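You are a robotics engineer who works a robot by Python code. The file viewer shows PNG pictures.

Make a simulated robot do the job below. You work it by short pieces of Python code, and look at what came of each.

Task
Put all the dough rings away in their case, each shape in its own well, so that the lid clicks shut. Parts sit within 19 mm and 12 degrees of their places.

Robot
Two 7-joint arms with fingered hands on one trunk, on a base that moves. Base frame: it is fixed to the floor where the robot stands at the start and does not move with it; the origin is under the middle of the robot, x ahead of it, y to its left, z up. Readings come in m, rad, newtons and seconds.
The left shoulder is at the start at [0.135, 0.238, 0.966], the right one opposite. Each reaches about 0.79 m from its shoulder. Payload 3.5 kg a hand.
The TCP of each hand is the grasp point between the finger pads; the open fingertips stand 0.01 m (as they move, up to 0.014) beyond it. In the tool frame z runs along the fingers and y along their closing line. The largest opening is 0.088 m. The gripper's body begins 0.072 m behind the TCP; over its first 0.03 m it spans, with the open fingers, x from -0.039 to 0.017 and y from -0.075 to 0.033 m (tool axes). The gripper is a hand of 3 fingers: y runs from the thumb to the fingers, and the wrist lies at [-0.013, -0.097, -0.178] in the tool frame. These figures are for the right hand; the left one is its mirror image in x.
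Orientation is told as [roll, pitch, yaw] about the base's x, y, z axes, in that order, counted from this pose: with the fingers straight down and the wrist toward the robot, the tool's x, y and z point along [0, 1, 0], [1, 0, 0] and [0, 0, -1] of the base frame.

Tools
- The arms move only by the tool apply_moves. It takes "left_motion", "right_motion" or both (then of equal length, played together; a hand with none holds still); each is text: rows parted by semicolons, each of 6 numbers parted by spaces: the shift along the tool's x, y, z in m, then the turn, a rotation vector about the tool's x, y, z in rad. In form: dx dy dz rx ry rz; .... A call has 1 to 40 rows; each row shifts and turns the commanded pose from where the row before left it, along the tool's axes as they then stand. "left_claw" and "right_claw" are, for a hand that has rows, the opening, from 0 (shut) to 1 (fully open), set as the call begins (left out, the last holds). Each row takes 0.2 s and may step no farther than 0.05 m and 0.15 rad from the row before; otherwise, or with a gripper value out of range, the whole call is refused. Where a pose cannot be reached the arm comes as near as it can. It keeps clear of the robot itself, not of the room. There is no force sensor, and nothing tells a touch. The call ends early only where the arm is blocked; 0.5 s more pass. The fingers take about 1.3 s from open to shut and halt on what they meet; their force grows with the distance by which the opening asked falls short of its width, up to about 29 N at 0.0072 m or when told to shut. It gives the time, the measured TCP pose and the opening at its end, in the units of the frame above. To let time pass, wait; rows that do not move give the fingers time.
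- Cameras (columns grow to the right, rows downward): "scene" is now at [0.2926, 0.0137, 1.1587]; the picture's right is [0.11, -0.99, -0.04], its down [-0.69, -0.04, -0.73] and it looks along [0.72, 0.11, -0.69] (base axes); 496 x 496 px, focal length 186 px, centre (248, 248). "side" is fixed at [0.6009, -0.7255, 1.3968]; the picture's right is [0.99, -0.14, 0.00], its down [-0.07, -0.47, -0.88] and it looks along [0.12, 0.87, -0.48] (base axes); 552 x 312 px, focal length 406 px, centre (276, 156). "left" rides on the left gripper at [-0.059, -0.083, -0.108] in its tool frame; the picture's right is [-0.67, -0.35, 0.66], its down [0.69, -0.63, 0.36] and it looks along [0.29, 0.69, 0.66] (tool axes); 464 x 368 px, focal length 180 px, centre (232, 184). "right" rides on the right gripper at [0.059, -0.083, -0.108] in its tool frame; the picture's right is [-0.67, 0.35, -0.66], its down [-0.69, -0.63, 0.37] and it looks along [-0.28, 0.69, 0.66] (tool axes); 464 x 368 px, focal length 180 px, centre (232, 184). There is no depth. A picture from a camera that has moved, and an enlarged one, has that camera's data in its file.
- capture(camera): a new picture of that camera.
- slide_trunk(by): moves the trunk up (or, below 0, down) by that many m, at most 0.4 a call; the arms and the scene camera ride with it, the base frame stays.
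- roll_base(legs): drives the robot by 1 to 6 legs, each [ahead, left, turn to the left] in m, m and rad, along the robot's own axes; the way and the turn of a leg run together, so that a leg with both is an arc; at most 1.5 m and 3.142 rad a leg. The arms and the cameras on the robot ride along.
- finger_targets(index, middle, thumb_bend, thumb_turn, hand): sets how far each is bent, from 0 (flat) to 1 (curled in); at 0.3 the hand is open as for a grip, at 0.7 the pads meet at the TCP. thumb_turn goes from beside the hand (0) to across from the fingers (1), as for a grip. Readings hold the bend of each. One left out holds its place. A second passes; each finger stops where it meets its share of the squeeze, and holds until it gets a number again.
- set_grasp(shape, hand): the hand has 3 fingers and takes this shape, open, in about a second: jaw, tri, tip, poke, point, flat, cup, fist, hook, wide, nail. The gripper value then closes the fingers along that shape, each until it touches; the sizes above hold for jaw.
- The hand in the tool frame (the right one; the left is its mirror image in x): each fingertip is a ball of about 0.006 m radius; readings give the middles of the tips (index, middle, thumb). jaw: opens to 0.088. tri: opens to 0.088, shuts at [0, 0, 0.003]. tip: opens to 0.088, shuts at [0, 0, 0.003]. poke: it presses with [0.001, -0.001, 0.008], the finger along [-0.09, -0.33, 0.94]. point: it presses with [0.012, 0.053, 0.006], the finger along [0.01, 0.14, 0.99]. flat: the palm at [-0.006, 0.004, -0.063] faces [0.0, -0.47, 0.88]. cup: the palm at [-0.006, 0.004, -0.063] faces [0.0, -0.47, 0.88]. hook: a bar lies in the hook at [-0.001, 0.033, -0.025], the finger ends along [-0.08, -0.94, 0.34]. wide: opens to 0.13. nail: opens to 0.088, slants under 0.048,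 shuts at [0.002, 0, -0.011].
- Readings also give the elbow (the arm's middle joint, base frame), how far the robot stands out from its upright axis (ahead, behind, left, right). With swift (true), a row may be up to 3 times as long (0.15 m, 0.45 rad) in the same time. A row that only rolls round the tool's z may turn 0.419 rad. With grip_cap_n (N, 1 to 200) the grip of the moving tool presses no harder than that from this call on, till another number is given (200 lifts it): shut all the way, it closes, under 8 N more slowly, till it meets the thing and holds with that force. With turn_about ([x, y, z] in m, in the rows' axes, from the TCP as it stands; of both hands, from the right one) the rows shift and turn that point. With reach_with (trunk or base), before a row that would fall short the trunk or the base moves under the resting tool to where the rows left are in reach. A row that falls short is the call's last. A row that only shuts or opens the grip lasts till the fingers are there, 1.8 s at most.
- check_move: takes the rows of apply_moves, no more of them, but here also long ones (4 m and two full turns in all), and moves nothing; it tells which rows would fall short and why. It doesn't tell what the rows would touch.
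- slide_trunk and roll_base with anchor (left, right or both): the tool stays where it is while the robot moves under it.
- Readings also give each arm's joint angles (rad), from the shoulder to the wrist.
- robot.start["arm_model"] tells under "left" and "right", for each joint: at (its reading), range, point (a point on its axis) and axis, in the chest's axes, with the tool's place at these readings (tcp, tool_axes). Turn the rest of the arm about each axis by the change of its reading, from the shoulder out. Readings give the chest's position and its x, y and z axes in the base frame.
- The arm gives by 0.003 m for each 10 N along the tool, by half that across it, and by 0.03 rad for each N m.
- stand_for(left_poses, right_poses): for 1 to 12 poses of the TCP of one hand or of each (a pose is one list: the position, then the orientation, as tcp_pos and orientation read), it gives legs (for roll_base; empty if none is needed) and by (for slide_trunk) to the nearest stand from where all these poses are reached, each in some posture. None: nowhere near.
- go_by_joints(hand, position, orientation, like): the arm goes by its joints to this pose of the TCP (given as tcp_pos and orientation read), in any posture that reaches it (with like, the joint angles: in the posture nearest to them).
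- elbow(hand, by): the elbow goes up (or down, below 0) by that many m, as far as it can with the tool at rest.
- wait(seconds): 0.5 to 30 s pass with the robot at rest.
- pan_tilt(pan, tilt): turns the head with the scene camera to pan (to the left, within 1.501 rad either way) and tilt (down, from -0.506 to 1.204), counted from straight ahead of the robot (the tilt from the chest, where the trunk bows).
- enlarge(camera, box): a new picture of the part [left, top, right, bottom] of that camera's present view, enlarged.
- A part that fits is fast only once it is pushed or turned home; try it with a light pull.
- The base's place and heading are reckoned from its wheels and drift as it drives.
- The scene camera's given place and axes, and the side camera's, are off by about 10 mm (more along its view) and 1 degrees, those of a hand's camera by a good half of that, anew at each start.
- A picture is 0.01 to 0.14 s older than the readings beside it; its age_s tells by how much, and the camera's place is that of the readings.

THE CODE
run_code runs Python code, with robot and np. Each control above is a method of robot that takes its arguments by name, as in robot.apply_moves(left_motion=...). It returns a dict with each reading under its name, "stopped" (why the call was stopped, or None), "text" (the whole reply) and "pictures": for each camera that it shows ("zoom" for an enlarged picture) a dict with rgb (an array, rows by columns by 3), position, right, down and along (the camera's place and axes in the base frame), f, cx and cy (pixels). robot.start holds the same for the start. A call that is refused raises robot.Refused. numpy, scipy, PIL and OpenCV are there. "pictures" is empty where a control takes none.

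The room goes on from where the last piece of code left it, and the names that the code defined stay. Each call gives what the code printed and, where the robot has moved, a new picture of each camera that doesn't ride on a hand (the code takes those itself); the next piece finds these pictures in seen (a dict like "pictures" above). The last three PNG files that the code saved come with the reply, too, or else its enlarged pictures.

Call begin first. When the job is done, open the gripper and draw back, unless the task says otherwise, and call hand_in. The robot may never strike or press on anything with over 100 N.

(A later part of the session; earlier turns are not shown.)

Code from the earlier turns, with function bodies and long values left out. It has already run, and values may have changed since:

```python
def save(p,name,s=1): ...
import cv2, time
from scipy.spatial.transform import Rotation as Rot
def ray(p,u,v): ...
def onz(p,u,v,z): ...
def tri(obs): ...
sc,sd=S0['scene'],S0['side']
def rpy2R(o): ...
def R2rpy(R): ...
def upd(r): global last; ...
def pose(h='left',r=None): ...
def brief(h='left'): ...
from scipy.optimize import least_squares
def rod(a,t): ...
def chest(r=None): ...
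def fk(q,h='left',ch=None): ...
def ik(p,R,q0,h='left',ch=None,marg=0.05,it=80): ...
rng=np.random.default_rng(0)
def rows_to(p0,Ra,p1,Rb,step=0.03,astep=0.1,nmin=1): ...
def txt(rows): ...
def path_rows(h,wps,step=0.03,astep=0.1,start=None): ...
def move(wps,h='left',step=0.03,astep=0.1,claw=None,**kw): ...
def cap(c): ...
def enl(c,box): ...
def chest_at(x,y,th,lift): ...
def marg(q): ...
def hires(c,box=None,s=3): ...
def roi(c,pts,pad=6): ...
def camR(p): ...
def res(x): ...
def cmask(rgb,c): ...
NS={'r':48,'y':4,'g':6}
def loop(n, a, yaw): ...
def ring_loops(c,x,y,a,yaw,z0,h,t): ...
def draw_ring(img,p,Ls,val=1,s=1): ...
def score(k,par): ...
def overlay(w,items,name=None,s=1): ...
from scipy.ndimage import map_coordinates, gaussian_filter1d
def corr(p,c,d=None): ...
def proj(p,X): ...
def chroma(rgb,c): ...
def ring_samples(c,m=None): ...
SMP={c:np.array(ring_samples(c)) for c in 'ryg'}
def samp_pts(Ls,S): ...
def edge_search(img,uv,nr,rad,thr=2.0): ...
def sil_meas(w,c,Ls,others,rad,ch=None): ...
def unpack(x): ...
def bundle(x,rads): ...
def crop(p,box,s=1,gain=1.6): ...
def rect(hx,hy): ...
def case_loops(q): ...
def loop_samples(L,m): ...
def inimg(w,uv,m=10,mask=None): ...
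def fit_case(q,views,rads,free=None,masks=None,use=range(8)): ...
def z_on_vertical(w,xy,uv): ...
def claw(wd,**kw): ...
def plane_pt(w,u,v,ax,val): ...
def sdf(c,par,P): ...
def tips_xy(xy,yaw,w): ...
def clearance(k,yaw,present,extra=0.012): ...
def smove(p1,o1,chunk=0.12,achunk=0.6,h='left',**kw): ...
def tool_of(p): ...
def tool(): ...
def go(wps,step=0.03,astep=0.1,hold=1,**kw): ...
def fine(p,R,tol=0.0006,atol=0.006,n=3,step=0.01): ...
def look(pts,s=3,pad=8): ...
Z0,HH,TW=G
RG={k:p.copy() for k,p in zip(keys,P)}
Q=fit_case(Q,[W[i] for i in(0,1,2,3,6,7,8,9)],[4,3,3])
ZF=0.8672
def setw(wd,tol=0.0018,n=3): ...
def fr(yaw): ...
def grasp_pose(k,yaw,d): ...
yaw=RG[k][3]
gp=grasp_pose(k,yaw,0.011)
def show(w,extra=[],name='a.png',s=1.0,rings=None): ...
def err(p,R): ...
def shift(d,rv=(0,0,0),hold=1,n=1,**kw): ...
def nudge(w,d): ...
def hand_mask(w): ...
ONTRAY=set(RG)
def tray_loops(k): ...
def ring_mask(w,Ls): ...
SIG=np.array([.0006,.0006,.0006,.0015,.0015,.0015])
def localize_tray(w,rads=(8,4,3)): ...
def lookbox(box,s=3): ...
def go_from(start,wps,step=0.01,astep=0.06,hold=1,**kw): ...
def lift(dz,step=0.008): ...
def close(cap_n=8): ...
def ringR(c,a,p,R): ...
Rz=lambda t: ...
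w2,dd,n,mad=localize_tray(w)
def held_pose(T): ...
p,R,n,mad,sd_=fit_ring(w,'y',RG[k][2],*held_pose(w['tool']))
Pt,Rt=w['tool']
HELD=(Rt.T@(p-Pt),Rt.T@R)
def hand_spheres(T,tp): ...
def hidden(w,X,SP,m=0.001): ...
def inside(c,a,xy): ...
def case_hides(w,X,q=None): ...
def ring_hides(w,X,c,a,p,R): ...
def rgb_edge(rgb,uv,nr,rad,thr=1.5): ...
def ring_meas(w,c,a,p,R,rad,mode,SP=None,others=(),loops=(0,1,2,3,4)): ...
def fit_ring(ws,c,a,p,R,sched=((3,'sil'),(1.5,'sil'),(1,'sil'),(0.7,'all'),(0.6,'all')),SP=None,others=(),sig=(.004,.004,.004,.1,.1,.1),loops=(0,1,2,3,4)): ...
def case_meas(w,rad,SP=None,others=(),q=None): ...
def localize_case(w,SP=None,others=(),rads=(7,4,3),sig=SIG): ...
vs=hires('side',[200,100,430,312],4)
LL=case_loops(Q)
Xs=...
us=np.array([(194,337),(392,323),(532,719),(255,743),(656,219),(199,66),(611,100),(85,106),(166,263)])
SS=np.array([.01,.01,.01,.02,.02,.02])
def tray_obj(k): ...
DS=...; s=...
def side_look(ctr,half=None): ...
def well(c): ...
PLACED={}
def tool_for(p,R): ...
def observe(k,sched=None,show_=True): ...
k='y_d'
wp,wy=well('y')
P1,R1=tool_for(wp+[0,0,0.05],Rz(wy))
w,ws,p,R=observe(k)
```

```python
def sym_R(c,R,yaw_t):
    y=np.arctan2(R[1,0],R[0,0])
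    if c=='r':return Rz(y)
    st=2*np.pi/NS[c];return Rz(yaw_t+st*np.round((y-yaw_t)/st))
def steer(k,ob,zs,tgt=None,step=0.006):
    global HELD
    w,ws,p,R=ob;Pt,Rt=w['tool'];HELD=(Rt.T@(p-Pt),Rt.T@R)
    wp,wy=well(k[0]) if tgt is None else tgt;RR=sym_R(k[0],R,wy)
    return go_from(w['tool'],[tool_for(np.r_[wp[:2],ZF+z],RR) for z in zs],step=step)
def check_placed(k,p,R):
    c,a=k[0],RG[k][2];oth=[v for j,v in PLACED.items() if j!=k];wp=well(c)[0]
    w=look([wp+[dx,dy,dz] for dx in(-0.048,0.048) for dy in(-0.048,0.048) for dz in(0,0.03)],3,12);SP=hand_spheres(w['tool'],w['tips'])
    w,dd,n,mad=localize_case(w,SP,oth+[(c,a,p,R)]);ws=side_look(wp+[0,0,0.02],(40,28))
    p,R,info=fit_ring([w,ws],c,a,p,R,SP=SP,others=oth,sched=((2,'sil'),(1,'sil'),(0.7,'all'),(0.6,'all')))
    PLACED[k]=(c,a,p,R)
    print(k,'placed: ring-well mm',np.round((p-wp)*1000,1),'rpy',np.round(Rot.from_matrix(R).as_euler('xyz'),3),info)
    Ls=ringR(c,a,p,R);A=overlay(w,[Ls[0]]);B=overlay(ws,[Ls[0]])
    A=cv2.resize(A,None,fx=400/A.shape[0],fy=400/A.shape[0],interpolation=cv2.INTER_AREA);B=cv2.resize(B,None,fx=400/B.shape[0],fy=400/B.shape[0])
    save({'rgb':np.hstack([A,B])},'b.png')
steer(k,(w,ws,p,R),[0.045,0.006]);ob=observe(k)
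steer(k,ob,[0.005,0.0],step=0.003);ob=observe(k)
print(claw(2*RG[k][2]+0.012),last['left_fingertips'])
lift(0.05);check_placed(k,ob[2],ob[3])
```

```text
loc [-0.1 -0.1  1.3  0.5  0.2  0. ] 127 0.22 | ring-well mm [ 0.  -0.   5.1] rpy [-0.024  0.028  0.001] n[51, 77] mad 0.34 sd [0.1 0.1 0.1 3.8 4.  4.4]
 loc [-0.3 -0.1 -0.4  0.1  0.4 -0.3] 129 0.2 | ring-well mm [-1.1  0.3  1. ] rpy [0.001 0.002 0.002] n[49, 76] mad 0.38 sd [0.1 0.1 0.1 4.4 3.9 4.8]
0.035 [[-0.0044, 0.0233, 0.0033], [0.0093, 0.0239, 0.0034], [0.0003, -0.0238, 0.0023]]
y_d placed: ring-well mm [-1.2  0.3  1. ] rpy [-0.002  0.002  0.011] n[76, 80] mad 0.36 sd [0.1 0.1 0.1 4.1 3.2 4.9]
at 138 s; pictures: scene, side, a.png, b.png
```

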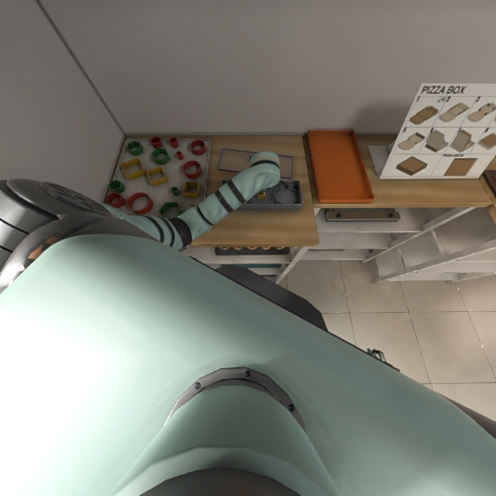

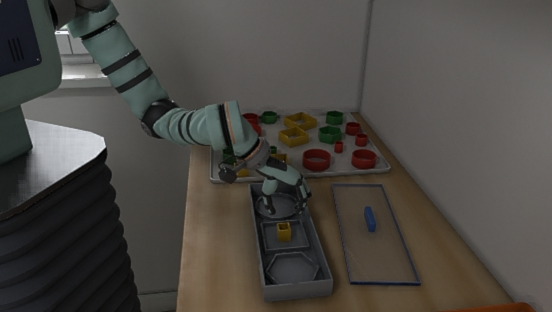

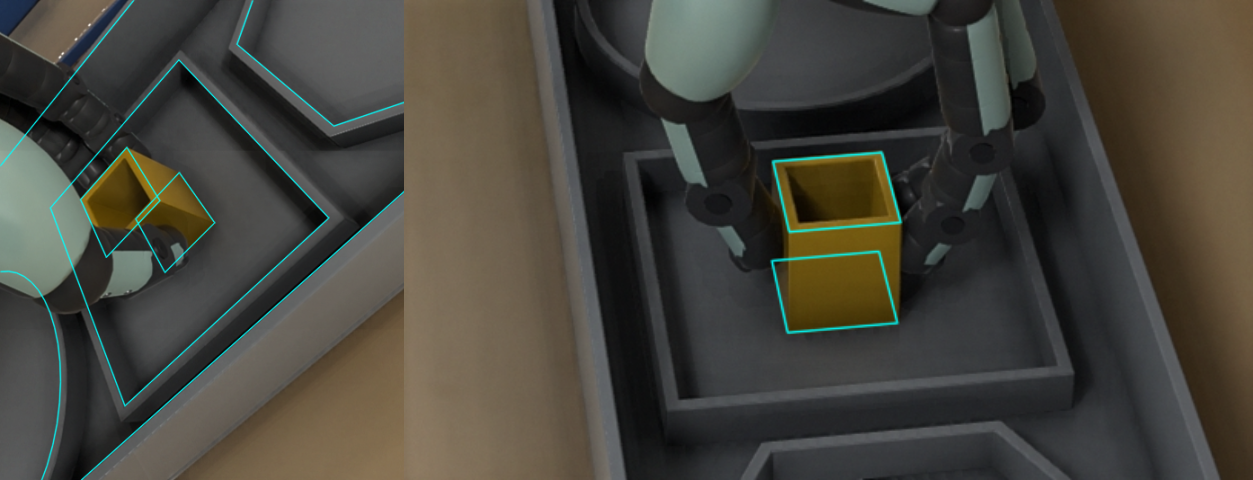

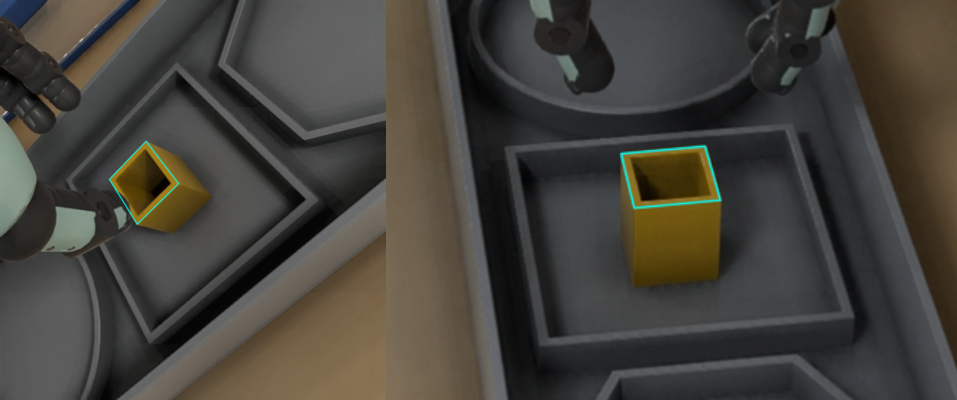

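```python
ZF=0.8682
ZSAFE=0.965
def travel(p,R,zs=ZSAFE):
    P,RR=pose()
    if P[2]<zs-0.012: lift(zs-P[2],0.02)
    smove([p[0],p[1],max(zs,p[2])],R)
    if p[2]<zs: smove(p,R)
def hover(k,yaw,d=0.011,extra=0.014,pitch=0,roll=0):
    global GP
    gp=grasp_pose(k,yaw,d);R=rpy2R([0,0,yaw]);R=R@rod([1,0,0],pitch)@rod([0,1,0],roll)
    travel(gp+[0,0,0.06],R);setw(min(0.088,2*RG[k][2]+extra));smove(gp+[0,0,0.028],R)
    w=look(np.vstack(tray_loops(k)),3,30);SP=hand_spheres(w['tool'],w['tips'])
    c,a,p,RR=tray_obj(k)
    p2,R2,info=fit_ring([w],c,a,p,RR,SP=SP,others=[tray_obj(j) for j in ONTRAY if j!=k and np.linalg.norm(RG[j][:2]-p[:2])<0.13],sig=(.003,.003,.0003,.001,.001,.03))
    dy=0 if c=='r' else Rot.from_matrix(R2@RR.T).as_rotvec()[2]
    print(k,'seen offset mm',np.round((p2-p)*1000,1),'dyaw %.3f'%dy,info,'open',last['left_width'],'elbow',last['left_elbow'])
    GP=(gp+(p2-p)*[1,1,0],Rz(dy)@R,w,p2,R2)
    return w
def grab(k,cap_n=8,up=0.06):
    global HELD
    gp,R,w,p2,R2=GP;c,a=k[0],RG[k][2]
    T=go_from(w['tool'],[(gp+[0,0,0.022],R),(gp,R)],step=0.008)
    wd=close(cap_n);HELD=(T[1].T@(p2-T[0]),T[1].T@R2);ONTRAY.discard(k)
    lift(up);print(' gripped',wd,'of',2*a,'after lift',last['left_width'],last['left_fingertips'])
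    if abs(last['left_width']-2*a)>0.009: raise RuntimeError('grip?')
def target(k):
    wp,wy=well(k[0]);inn=[v for j,v in PLACED.items() if j[0]==k[0] and j!=k]
    if not inn:return (wp,wy),(wp,wy)
    c,a,p,R=max(inn,key=lambda v:v[1]);st=2*np.pi/NS[c]
    dy=0 if c=='r' else (np.arctan2(R[1,0],R[0,0])-wy+st/2)%st-st/2
    off=(p-wp)*[1,1,0];n=np.linalg.norm(off);fin=off*max(0,n-0.0009)/max(n,1e-9)
    return (wp+0.75*off,wy+0.7*dy),(wp+fin,wy+0.3*dy)
def carry(k,hand_yaw):
    (tp,ty),_=target(k);Rr=rpy2R([0,0,hand_yaw])@HELD[1]
    P1,R1=tool_for(tp+[0,0,0.042],sym_R(k[0],Rr,ty));travel(P1,R1)
    print(' elbow',last['left_elbow'],'q',last['left_joint angles'])
    return observe(k)
def steer(k,ob,zs,tgt=None,step=0.006):
    global HELD,EXP
    w,ws,p,R=ob;Pt,Rt=w['tool'];H2=(Rt.T@(p-Pt),Rt.T@R)
    print('   in-hand change',np.round((H2[0]-HELD[0])*1000,1),np.round(Rot.from_matrix(H2[1]@HELD[1].T).as_rotvec(),3));HELD=H2
    if tgt is None:tgt=[well(k[0])]*len(zs)
    EXP=go_from(w['tool'],[tool_for(np.r_[t[0][:2],ZF+z],sym_R(k[0],R,t[1])) for z,t in zip(zs,tgt)],step=step)
k='y_e';hover(k,RG[k][3]);grab(k);ob=carry(k,0)
t1,t2=target(k);steer(k,ob,[0.038,0.031],[t1,t1]);ob=observe(k)
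print(np.round((ob[0]['tool'][0]-EXP[0])*1000,1),Rot.from_matrix(ob[0]['tool'][1]@EXP[1].T).as_rotvec())
```

```text
y_e seen offset mm [-1.5 -0.3  1.2] dyaw -0.001 n[72] mad 0.17 sd [0.2 0.1 0.3 0.7 0.7 3.8] open 0.0466 elbow [0.3222, 0.3338, 1.0485]
 gripped 0.0288 of 0.0336 after lift 0.0283 [[-0.0053, 0.0193, 0.003], [0.0085, 0.0201, 0.0033], [-0.0001, -0.0223, 0.003]]
 elbow [0.4681, 0.1431, 1.0352] q [0.382, 0.248, -0.408, 1.726, 0.468, -1.944, 1.62]
 loc [ 0.2 -1.2  0.4  0.1 -0.3 -0.1] 128 0.19 | ring-well mm [-1.6  1.2 41.2] rpy [-0.047  0.009  0.018] n[54, 73] mad 0.33 sd [0.1 0.1 0.1 2.7 3.8 3.2]
   in-hand change [ 0.7 -0.3  0.9] [ 0.004 -0.046 -0.007]
 loc [ 0.4 -0.2  1.5  0.2  0.1 -0.3] 126 0.19 | ring-well mm [-0.8 -0.  31.5] rpy [-0.002 -0.002  0.008] n[54, 74] mad 0.30 sd [0.1 0.1 0.1 2.9 3.1 3. ]
[ 0.  -0.2  0.5] [-0.0013 -0.002   0.0001]
at 157 s; pictures: scene, side, a.png
```

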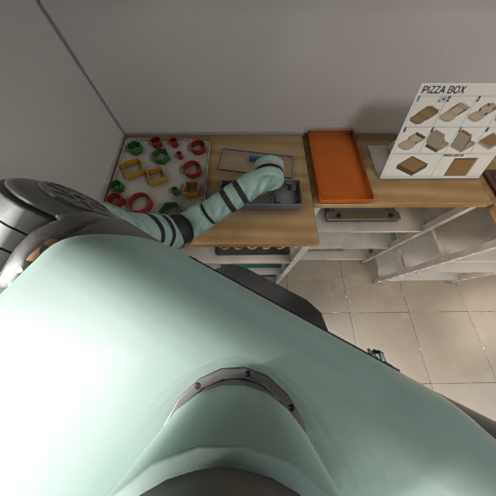

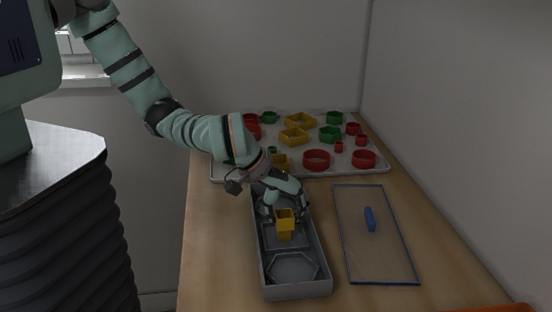

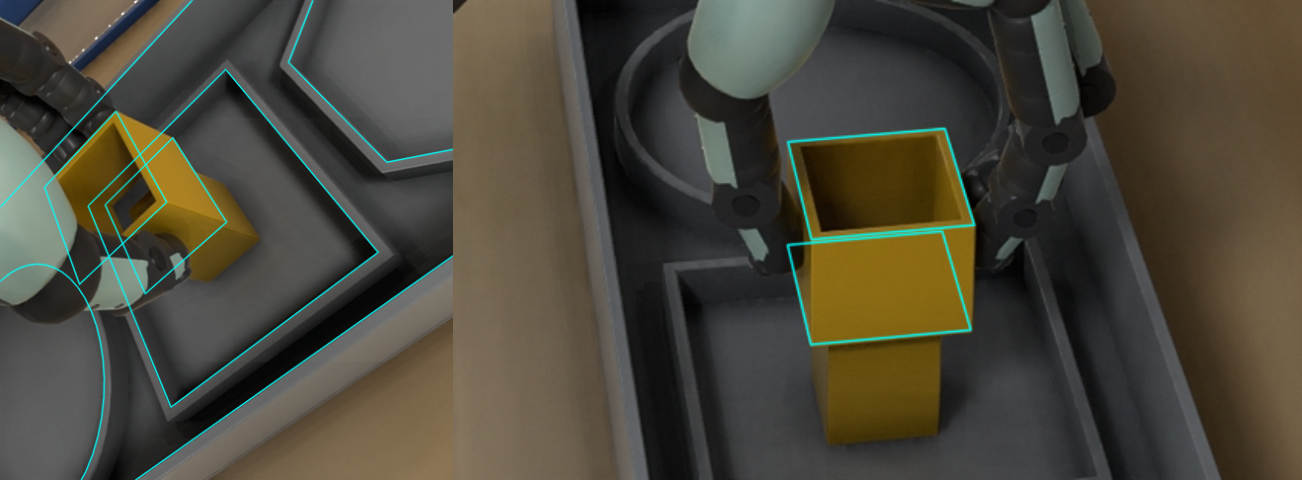

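```python
def lower(k,ob):
    t1,t2=target(k);steer(k,ob,[0.029,0.015,0.0003],[t1,t2,t2],step=0.005);return observe(k)
def release(k,ob,extra=0.012):
    p,R=ob[2],ob[3]
    if abs(p[2]-ZF)>0.002 or R[2,2]<np.cos(0.05):raise RuntimeError('not seated')
    print(' open',claw(2*RG[k][2]+extra))
    if last['left_width']<2*RG[k][2]+0.003 and 2*RG[k][2]+extra<0.088: print(' open more',claw(2*RG[k][2]+extra+0.004))
    lift(0.05);check_placed(k,p,R)
ob=lower(k,ob);release(k,ob)
```

```text
in-hand change [-0.   0.1 -0. ] [-0.    -0.001  0.   ]
 loc [ 1.  -0.9  0.6  0.5  0.1 -0.5] 117 0.18 | ring-well mm [-0.6  0.5  0.3] rpy [ 0.019 -0.001 -0.008] n[48, 75] mad 0.49 sd [0.1 0.1 0.1 5.1 4.6 3.8]
 open 0.044
y_e placed: ring-well mm [-0.3  0.4  0.2] rpy [ 0.004 -0.004 -0.008] n[69, 80] mad 0.30 sd [0.1 0.1 0.1 4.3 3.5 3.7]
at 162 s; pictures: scene, side, a.png, b.png
```

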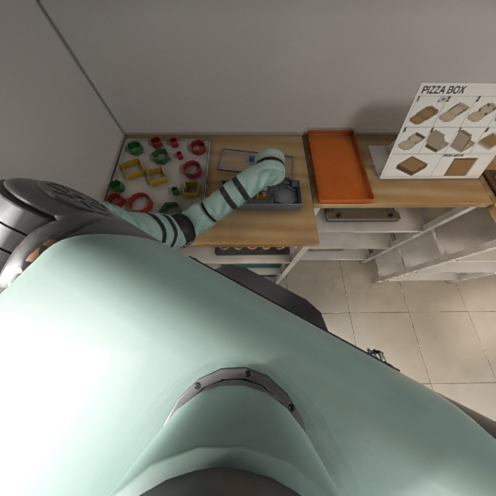

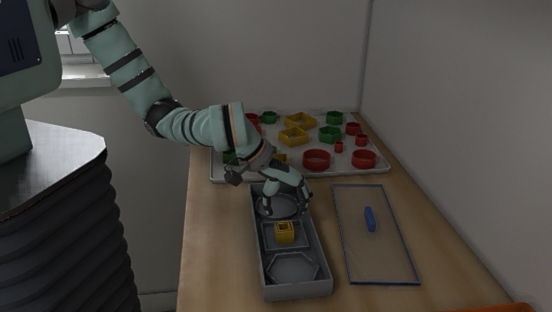

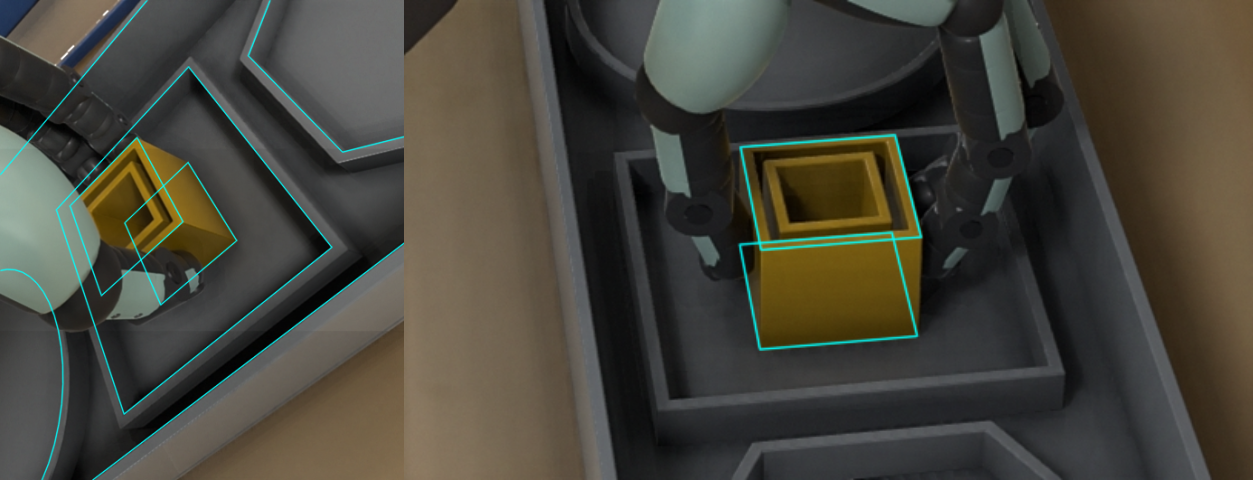

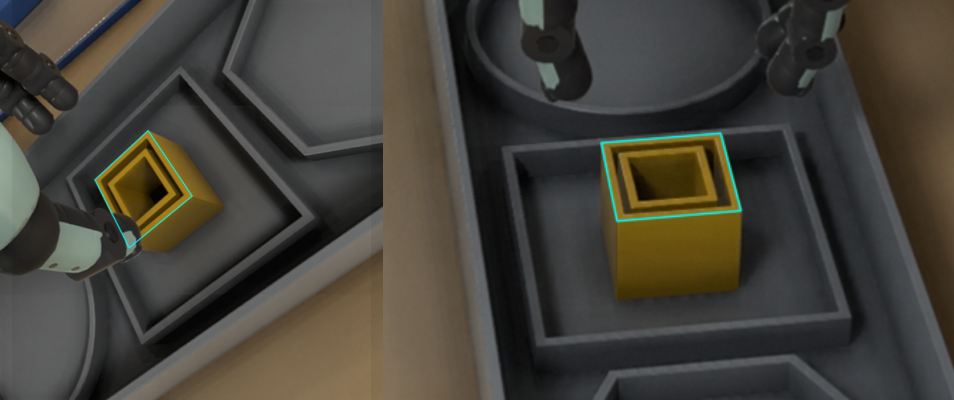

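```python
def family(p,o,q0=None,ch=None,n=60):
    q0=np.array(last['left_joint angles'] if q0 is None else q0);out=[]
    for i in range(n):
        q,e,pts=ik(np.array(p),rpy2R(o),q0+rng.normal(0,0.5,7),ch=ch)
        if e<1e-3 and q[5]<0 and q[4]>-1.2:out.append((pts[3][2],q,pts[3]))
    out.sort(key=lambda s:s[0])
    for z,q,el in out[::max(1,len(out)//6)]:print('   m%.2f'%marg(q).min(),np.round(q,2),np.round(el,2))
family([0.593,0.385,0.885],[0,0,1.56]);print()
family([0.593,0.385,0.965],[0,0,1.56])
rows,_,_=path_rows('left',[([0.66,0.3,0.965],[0,0,0.3]),([0.593,0.385,0.965],[0,0,1.56]),([0.593,0.385,0.885],[0,0,1.56])],0.04,0.14)
print(len(rows),robot.check_move(left_motion=txt(rows))['text'])
save({'rgb':np.zeros((8,8,3))},'a.png')
```

```text
m0.36 [-0.03 -0.04  0.92  1.97  0.07 -1.95  1.67] [0.32 0.17 1.  ]
   m0.45 [-0.14  0.05  0.78  1.96  0.22 -2.05  1.85] [0.31 0.21 1.  ]
   m0.55 [-0.22  0.15  0.68  1.96  0.36 -2.14  2.02] [0.3  0.24 1.01]
   m0.56 [-0.26  0.21  0.61  1.96  0.45 -2.18  2.12] [0.3  0.26 1.01]
   m0.56 [-0.31  0.28  0.55  1.95  0.55 -2.22  2.24] [0.29 0.29 1.02]
   m0.56 [-0.37  0.4   0.45  1.95  0.69 -2.26  2.4 ] [0.29 0.32 1.04]
   m0.11 [-0.51  0.9   0.11  1.94  1.1  -2.16  2.89] [0.33 0.42 1.13]

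   m0.36 [ 0.04  0.03  0.95  2.16  0.26 -2.32  1.71] [0.35 0.18 1.  ]
   m0.35 [ 0.08  0.01  0.99  2.16  0.2  -2.27  1.64] [0.36 0.17 1.  ]
   m0.36 [-0.03  0.09  0.88  2.16  0.39 -2.41  1.85] [0.34 0.21 1.  ]
   m0.35 [-0.11  0.16  0.8   2.15  0.56 -2.51  2.04] [0.33 0.24 1.  ]
   m0.32 [-0.13  0.19  0.78  2.15  0.61 -2.54  2.1 ] [0.33 0.24 1.01]
   m0.21 [-0.22  0.28  0.69  2.15  0.82 -2.66  2.33] [0.32 0.28 1.02]
   m0.05 [-0.47  0.71  0.43  2.13  1.37 -2.71  2.95] [0.32 0.39 1.1 ]
22 every row is in reach
left fingertips at the last pose, as now bent (base frame): [[0.597, 0.414, 0.882], [0.582, 0.414, 0.882], [0.591, 0.355, 0.882]]
at 162 s; pictures: scene, side, a.png
```

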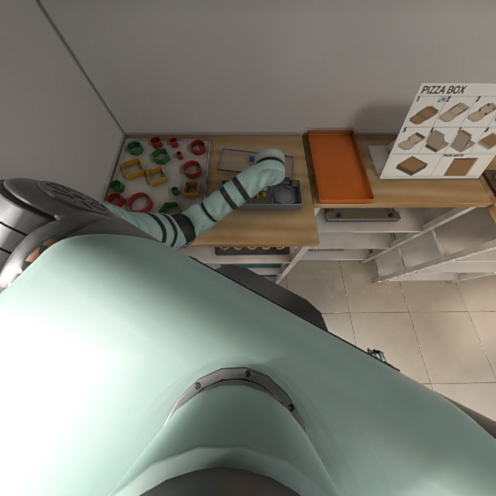

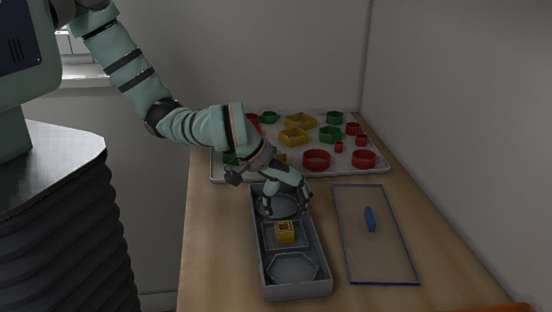

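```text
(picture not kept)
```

```python
def smove(p1,o1,chunk=0.12,achunk=0.6,h='left',**kw):
    p0,Ra=pose(h);p1=np.array(p1,float);Rb=o1 if np.shape(o1)==(3,3) else rpy2R(o1)
    rv=Rot.from_matrix(Rb@Ra.T).as_rotvec()
    n=int(max(1,np.ceil(np.linalg.norm(p1-p0)/chunk),np.ceil(np.linalg.norm(rv)/achunk)))
    for i in range(1,n+1):
        e=move([(p0+(p1-p0)*i/n,Rot.from_rotvec(rv*i/n).as_matrix()@Ra)],h,**kw)
        el=last['left_elbow']
        if last.get('stopped') or np.linalg.norm(e[:3])>0.008: brief();raise RuntimeError('move short %s'%e)
        if el[1]>0.405 or (el[2]<0.995 and el[0]>0.42): brief();raise RuntimeError('elbow')
    return e
def approach(k,ob):
    for i in range(3):
        t1,t2=target(k);steer(k,ob,[0.036,0.031] if i==0 else [0.031],[t1,t1]);ob=observe(k)
        e=np.linalg.norm((ob[2]-t1[0])[:2]);a=np.linalg.norm(Rot.from_matrix(ob[3]@sym_R(k[0],ob[3],t1[1]).T).as_rotvec())
        if e<0.0011 and a<0.025:return ob
    raise RuntimeError('not aligned')
k='y_c';travel([0.68,0.28,0.965],[0,0,0.3]);hover(k,RG[k][3]+np.pi/2,d=0.010);grab(k)
travel([0.68,0.28,0.965],[0,0,0.3]);ob=carry(k,0);ob=approach(k,ob)
```

```text
y_c seen offset mm [-0.1  0.6 -0.2] dyaw 0.002 n[67] mad 0.20 sd [0.1 0.2 0.3 0.8 0.7 2.9] open 0.0584 elbow [0.3086, 0.2778, 1.0177]
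 gripped 0.0382 of 0.0436 after lift 0.0382 [[-0.0047, 0.0243, 0.0031], [0.0097, 0.0235, 0.0029], [-0.0005, -0.0285, 0.0024]]
 elbow [0.4776, 0.1538, 1.0371] q [0.394, 0.293, -0.443, 1.738, 0.513, -1.943, 1.646]
 loc [ 0.3  0.4  0.6  3.1 -0.4 -0.3] 121 0.21 | ring-well mm [-3.   0.3 40.4] rpy [-0.022 -0.031 -1.549] n[56, 73] mad 0.32 sd [0.1 0.1 0.1 2.2 2.9 2.4]
   in-hand change [-1.1 -2.   1.5] [ 0.021 -0.031 -0.029]
 loc [-0.6 -0.8  0.6  0.6  0.4 -1.5] 120 0.24 | ring-well mm [ 0.3 -0.2 30.7] rpy [ 0.001 -0.006 -1.582] n[56, 75] mad 0.33 sd [0.1 0.1 0.1 2.2 3.  2.4]
at 194 s; pictures: scene, side, a.png
```

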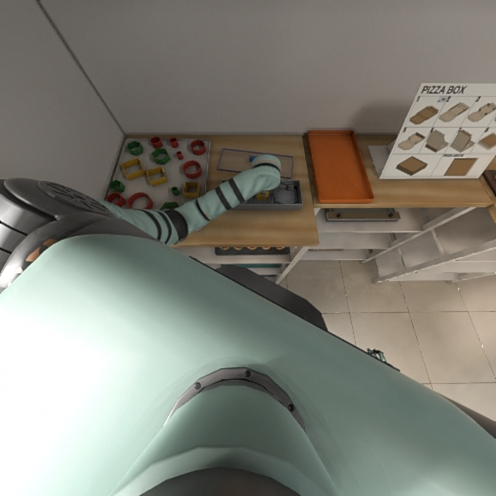

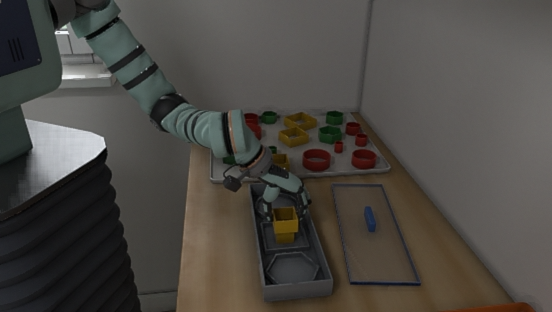

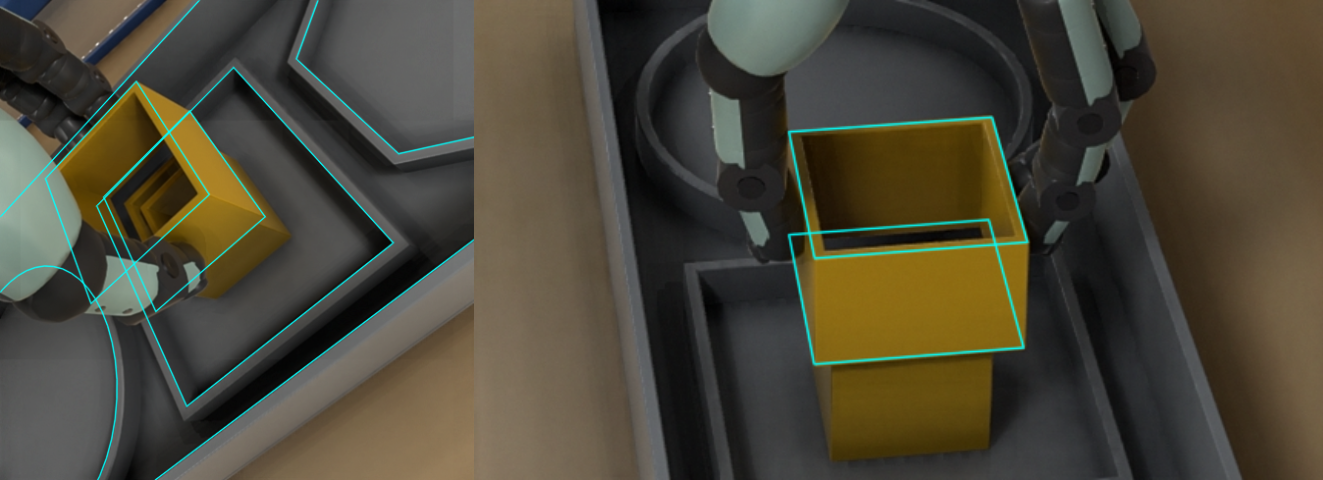

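```python
ob=lower(k,ob);release(k,ob)
k='y_f';hover(k,RG[k][3]-np.pi/2,d=0.009);grab(k);ob=carry(k,0);ob=approach(k,ob)
```

```text
in-hand change [0.1 0.1 0.2] [-0.005  0.     0.006]
 loc [ 0.6 -0.6 -0.6  0.1  0.5  0. ] 119 0.19 | ring-well mm [0.  1.1 0.3] rpy [ 0.006  0.008 -1.574] n[49, 69] mad 0.46 sd [0.1 0.1 0.1 3.8 3.4 2.7]
 open 0.056
y_c placed: ring-well mm [-0.1  1.1  0.2] rpy [ 0.004  0.005 -1.574] n[68, 79] mad 0.28 sd [0.1 0.1 0.1 3.1 3.1 2.6]
y_f seen offset mm [ 0.3 -0.5  0. ] dyaw 0.001 n[66] mad 0.09 sd [0.1 0.1 0.2 0.7 0.7 2.6] open 0.0693 elbow [0.4059, 0.3503, 1.0767]
 gripped 0.0481 of 0.0536 after lift 0.0481 [[-0.0051, 0.03, 0.0041], [0.0089, 0.0297, 0.0031], [0.0005, -0.0315, 0.002]]
 elbow [0.4796, 0.1495, 1.04] q [0.401, 0.288, -0.435, 1.733, 0.524, -1.958, 1.646]
 loc [ 0.7 -0.4  0.3 -0.4 -0.4 -0.1] 125 0.22 | ring-well mm [-0.6  1.7 42.2] rpy [0.02  0.03  1.575] n[54, 68] mad 0.30 sd [0.1 0.1 0.1 1.8 2.4 1.9]
   in-hand change [-0.1 -0.9  0.8] [ 0.012 -0.034 -0.007]
 loc [ 0.3 -0.7  0.3  0.5  0.6 -0.2] 124 0.2 | ring-well mm [-0.1  0.7 31.4] rpy [-0.005  0.001  1.573] n[54, 70] mad 0.29 sd [0.1 0.1 0.1 1.9 2.2 1.8]
at 218 s; pictures: scene, side, b.png, a.png
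```

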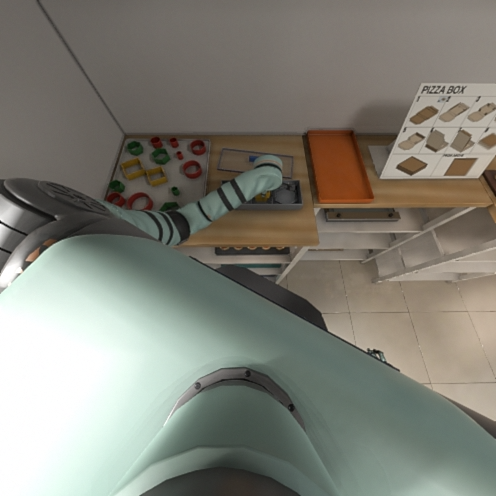

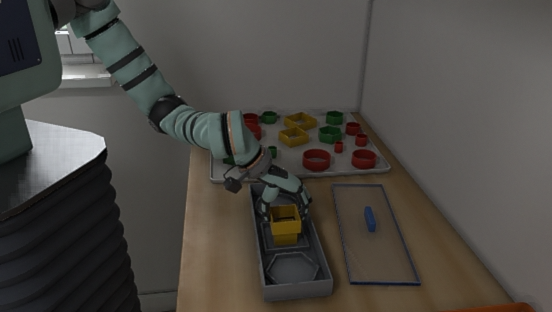

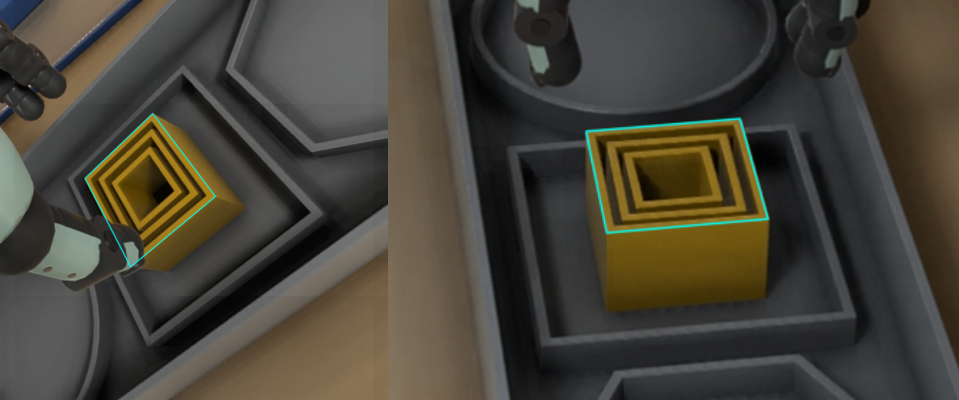

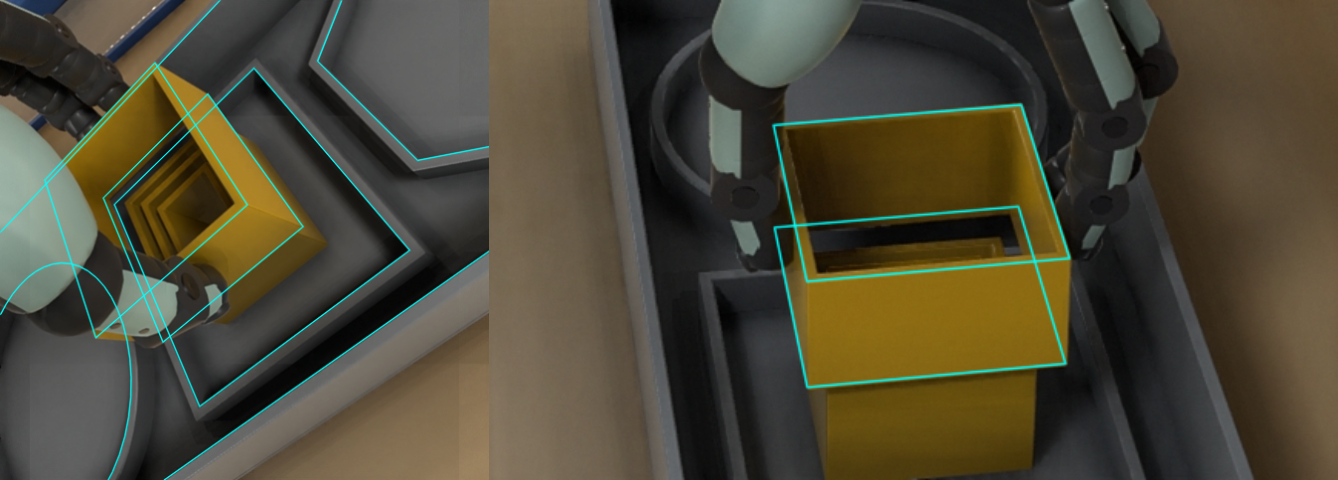

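```python
ob=lower(k,ob);release(k,ob)
k='y_b';hover(k,RG[k][3],d=0.008);grab(k);ob=carry(k,0);ob=approach(k,ob)
```

```text
in-hand change [0.  0.2 0.1] [-0.001 -0.001  0.001]
 loc [ 1.3  0.6  0.9 -0.3 -1.4  1.8] 113 0.23 | ring-well mm [-0.1  0.1  0.2] rpy [-0.002 -0.008  1.567] n[47, 61] mad 0.38 sd [0.1 0.1 0.1 2.8 2.7 2.3]
 open 0.0663
y_f placed: ring-well mm [-0.5  0.6  0.2] rpy [-0.004 -0.005  1.57 ] n[64, 78] mad 0.31 sd [0.1 0.1 0.1 2.8 2.8 2.1]
y_b seen offset mm [ 0.3 -0.4 -0.2] dyaw 0.003 n[63] mad 0.16 sd [0.1 0.1 0.2 0.7 0.7 2.3] open 0.0776 elbow [0.4295, 0.3567, 1.0904]
 gripped 0.0584 of 0.0636 after lift 0.0584 [[-0.0052, 0.0348, 0.0034], [0.0085, 0.0356, 0.0027], [-0.0002, -0.0373, 0.0017]]
 elbow [0.4776, 0.1486, 1.0362] q [0.401, 0.288, -0.443, 1.738, 0.513, -1.958, 1.66]
 loc [ 1.2  0.5  0.1 -0.1 -0.2  0.1] 116 0.19 | ring-well mm [-0.7  0.5 41. ] rpy [-0.052  0.006  0.018] n[54, 67] mad 0.32 sd [0.1 0.1 0.1 2.3 2.3 1.6]
   in-hand change [ 0.2 -0.4  1.2] [ 0.007 -0.05  -0.015]
 loc [ 0.4 -0.6  0.1  0.1  0.3 -1.2] 108 0.19 | ring-well mm [-1.1  1.  31.5] rpy [ 0.024  0.003 -0.006] n[54, 65] mad 0.35 sd [0.1 0.1 0.1 2.  2.1 1.7]
at 245 s; pictures: scene, side, b.png, a.png
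```

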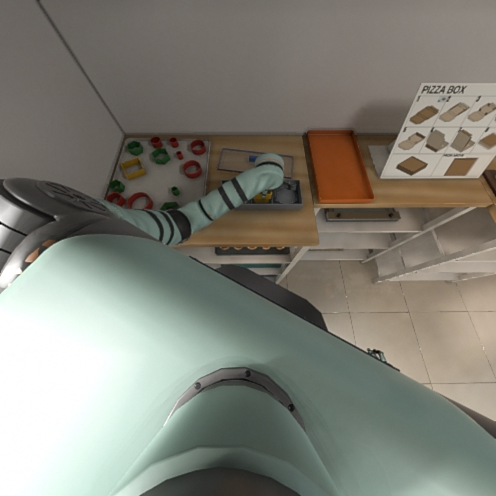

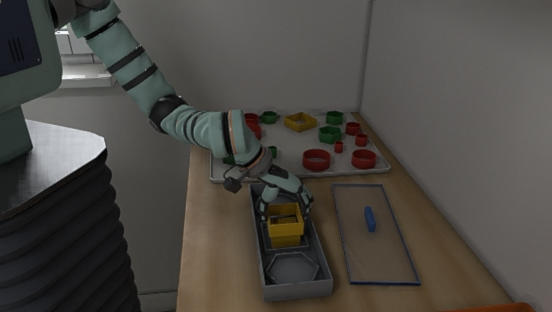

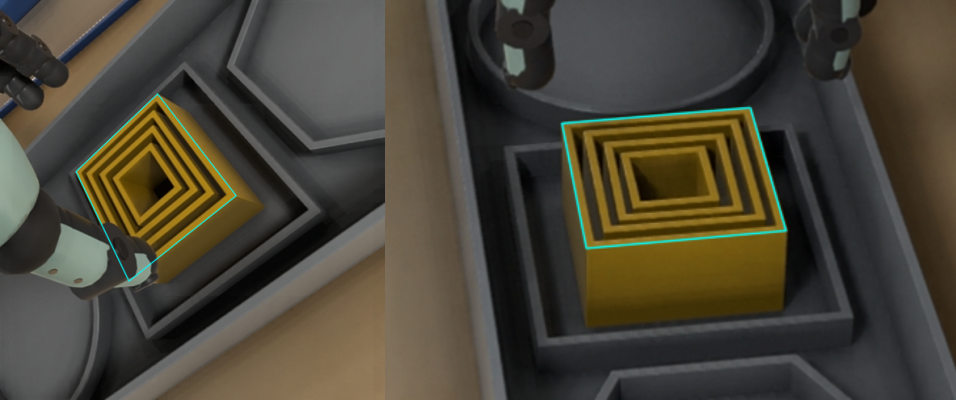

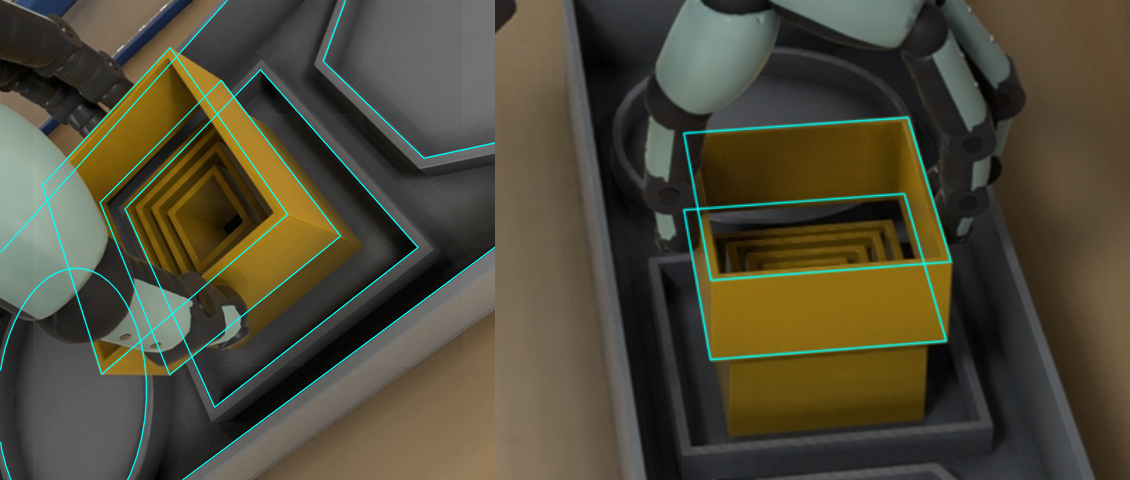

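```python
ob=lower(k,ob);release(k,ob,0.010)
k='y_a';travel([0.78,0.25,0.965],[0,0,0.5]);hover(k,RG[k][3],d=0.008);grab(k);travel([0.78,0.25,0.965],[0,0,0.5]);ob=carry(k,0);ob=approach(k,ob)
```

```text
in-hand change [0.6 0.1 0.1] [-0.     0.021  0.003]
 loc [-0.2 -0.4  1.2  0.6  0.3 -0.6] 103 0.22 | ring-well mm [-0.5 -0.8  1.3] rpy [-0.038 -0.     0.   ] n[31, 58] mad 0.35 sd [0.1 0.1 0.1 2.5 3.8 2.6]
 open 0.0733
y_b placed: ring-well mm [-0.4 -0.5  1.1] rpy [-0.035 -0.005 -0.004] n[45, 79] mad 0.44 sd [0.1 0.1 0.1 3.6 3.7 2.3]
y_a seen offset mm [ 1.2  1.  -0.7] dyaw 0.000 n[63] mad 0.31 sd [0.1 0.1 0.2 0.9 0.7 1.9] open 0.082 elbow [0.4606, 0.3595, 1.112]
 gripped 0.0749 of 0.07360000000000001 after lift 0.0749 [[-0.004, 0.0432, 0.0032], [0.0087, 0.0412, 0.003], [-0.0001, -0.0405, 0.0033]]
 elbow [0.4785, 0.1542, 1.0414] q [0.408, 0.304, -0.457, 1.742, 0.532, -1.962, 1.667]
 loc [ 0.7 -0.1 -0.1 -1.7 -0.1 -0.6] 117 0.23 | ring-well mm [-1.4  0.6 41.4] rpy [0.036 0.018 0.007] n[57, 65] mad 0.43 sd [0.1 0.1 0.1 2.  2.1 1.7]
   in-hand change [0.9 0.2 0.9] [ 0.017  0.036 -0.016]
 loc [-0.6 -0.2  1.1  0.1  0.7  0.3] 111 0.2 | ring-well mm [-0.2 -0.6 31.2] rpy [ 0.007 -0.001 -0.008] n[58, 61] mad 0.50 sd [0.1 0.1 0.1 2.  1.9 1.8]
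at 287 s; pictures: scene, side, b.png, a.png
```

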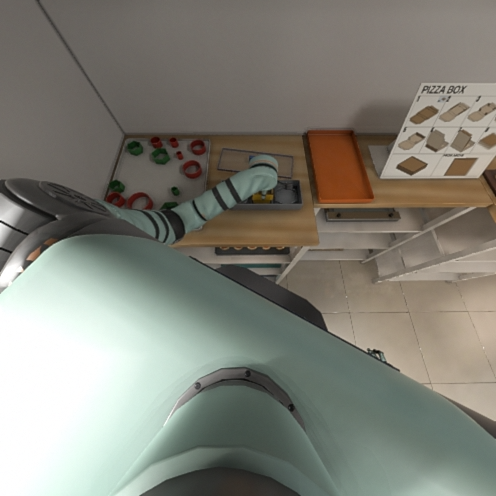

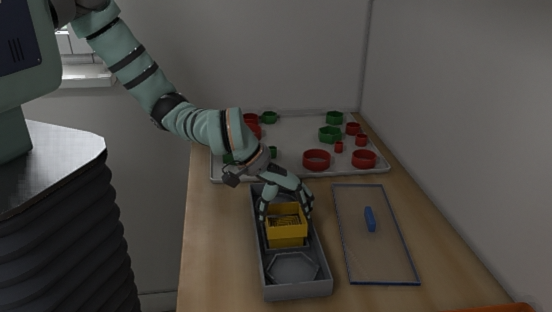

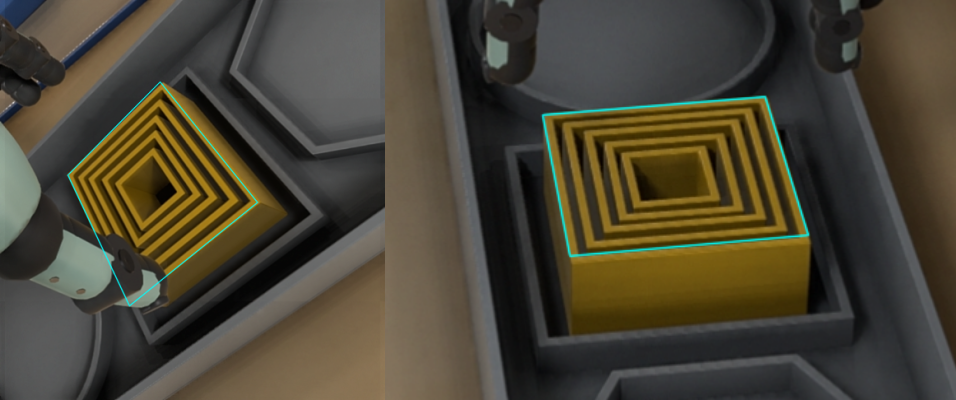

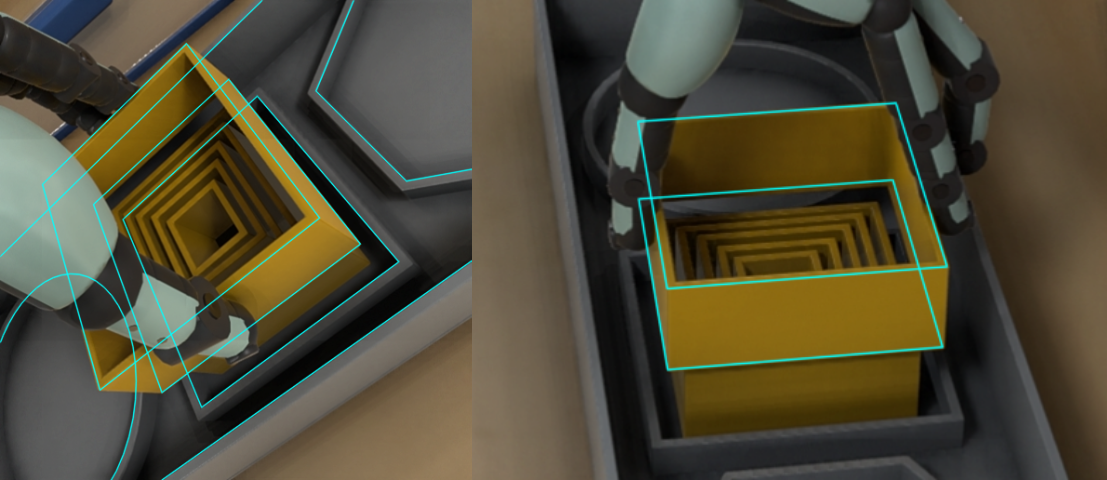

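```python
def check_placed(k,p,R):
    c,a=k[0],RG[k][2];oth=[v for j,v in PLACED.items() if j!=k];wp=well(c)[0]
    p=p+R@[0,0,HH/2];p[2]=ZF;R=Rz(np.arctan2(R[1,0],R[0,0]))
    w=look([wp+[dx,dy,dz] for dx in(-0.048,0.048) for dy in(-0.048,0.048) for dz in(0,0.03)],3,12);SP=hand_spheres(w['tool'],w['tips'])
    w,dd,n,mad=localize_case(w,SP,oth+[(c,a,p,R)]);ws=side_look(wp+[0,0,0.02],(40,28))
    p,R,info=fit_ring([w,ws],c,a,p,R,SP=SP,others=oth,sched=((2,'sil'),(1,'sil')),sig=(.003,.003,.0001,.001,.001,.05))
    p,R,info=fit_ring([w,ws],c,a,p,R,SP=SP,others=oth,sched=((0.7,'all'),(0.6,'all')))
    PLACED[k]=(c,a,p,R)
    print(k,'placed: ring-well mm',np.round((p-wp)*1000,1),'rpy',np.round(Rot.from_matrix(R).as_euler('xyz'),3),info)
    Ls=ringR(c,a,p,R);A=overlay(w,[Ls[0]]);B=overlay(ws,[Ls[0]])
    A=cv2.resize(A,None,fx=400/A.shape[0],fy=400/A.shape[0],interpolation=cv2.INTER_AREA);B=cv2.resize(B,None,fx=400/B.shape[0],fy=400/B.shape[0])
    save({'rgb':np.hstack([A,B])},'b.png')
def lower2(k,ob):
    t1,t2=target(k);t2=(0.5*(t2[0]+well(k[0])[0]),well(k[0])[1])
    steer(k,ob,[0.029,0.02,0.012],[t1,t2,t2],step=0.005);ob=observe(k)
    steer(k,ob,[0.011,0.0003],[t2,t2],step=0.004);return observe(k)
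ob=lower2(k,ob);release(k,ob,0.010)
```

```text
in-hand change [ 0.4 -0.  -0.1] [0.001 0.003 0.006]
 loc [-0.9  0.  -0.2  0.2  2.   0.2] 107 0.29 | ring-well mm [ 0.3 -0.3 11.9] rpy [ 0.012 -0.004  0.009] n[47, 53] mad 0.55 sd [0.1 0.1 0.1 2.5 2.8 2.7]
   in-hand change [-0.2 -0.1 -0.3] [-0.003  0.013 -0.008]
 loc [ 0.4 -0.6  0.3  0.4 -0.  -1.6] 98 0.27 | ring-well mm [-1.1 -2.   2.7] rpy [-0.03   0.01   0.008] n[37, 53] mad 0.58 sd [0.1 0.1 0.1 3.5 3.4 2.6]
Traceback (most recent call last):
  File "code41", line 18, in <module>
    ob=lower2(k,ob);release(k,ob,0.010)
                    ~~~~~~~^^^^^^^^^^^^
  File "code35", line 6, in release
    if abs(p[2]-ZF)>0.002 or R[2,2]<np.cos(0.05):raise RuntimeError('not seated')
                                                 ^^^^^^^^^^^^^^^^^^^^^^^^^^^^^^^^
RuntimeError: not seated
at 290 s; pictures: scene, side, a.png
```

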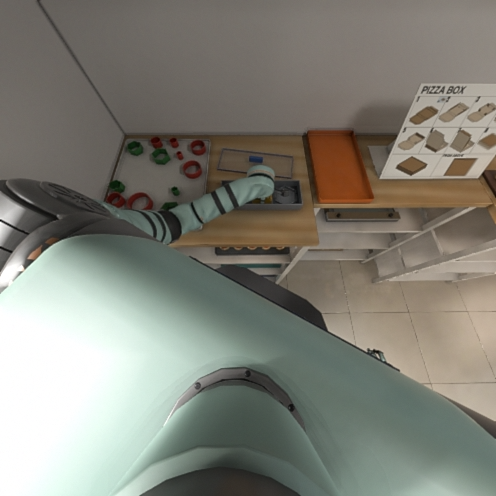

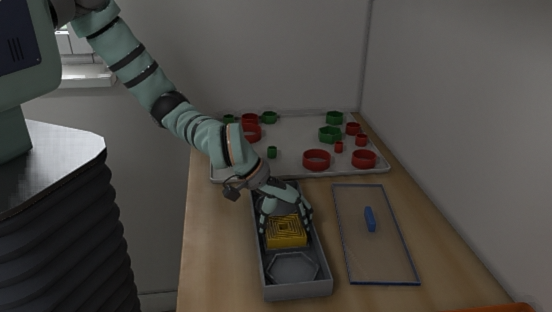

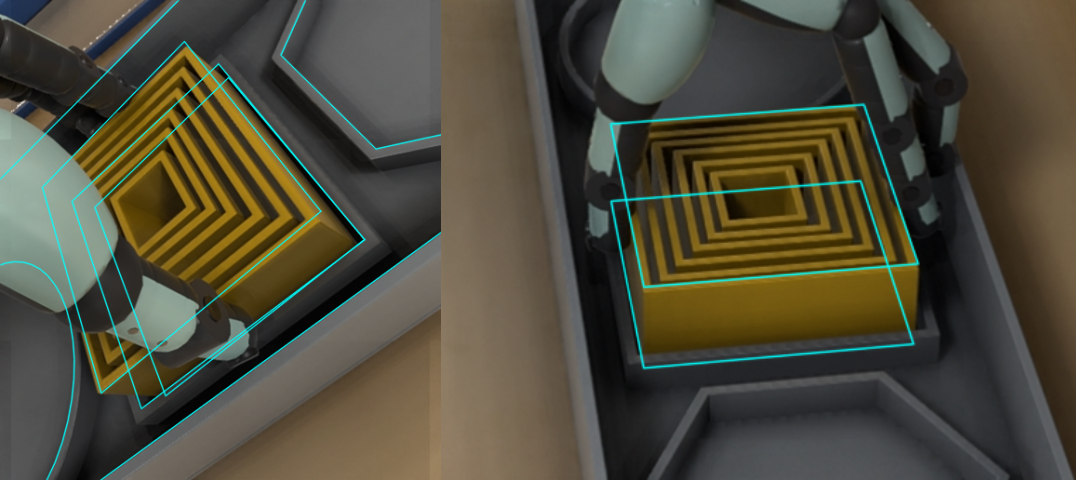

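```python
_case_hides0=case_hides
def case_hides(w,X,q=None):
    q=Q if q is None else q;h=_case_hides0(w,X,q)
    low=X[:,2]<q[14]-0.0005
    if low.any():
        Y=X+(w['position']-X)*((q[14]+0.0007-X[:,2])/(w['position'][2]-X[:,2]))[:,None];vis=np.zeros(len(X),bool);inw=vis.copy()
        for c,a in(('r',q[8]),('y',q[10]),('g',q[12])):
            wp,wy=well(c);f=lambda Z:(Z-wp)[:,:2]@Rz(wy)[:2,:2]
            vis|=inside(c,a-0.0007,f(Y));inw|=inside(c,a+0.002,f(X))
        h|=low&inw&~vis
    return h
ob=observe(k)
release(k,ob,0.010)
```

```text
loc [ 0.4 -0.5  0.3  0.3 -0.  -1.7] 101 0.28 | ring-well mm [-0.8 -1.   1.2] rpy [0.026 0.001 0.014] n[36, 38] mad 0.47 sd [0.1 0.1 0.1 3.2 3.1 3.3]
 open 0.0782
y_a placed: ring-well mm [-1.3  0.2  0.2] rpy [ 0.    -0.007 -0.015] n[49, 63] mad 0.31 sd [0.1 0.1 0.1 2.2 3.2 1.8]
at 297 s; pictures: scene, side, a.png, b.png
```

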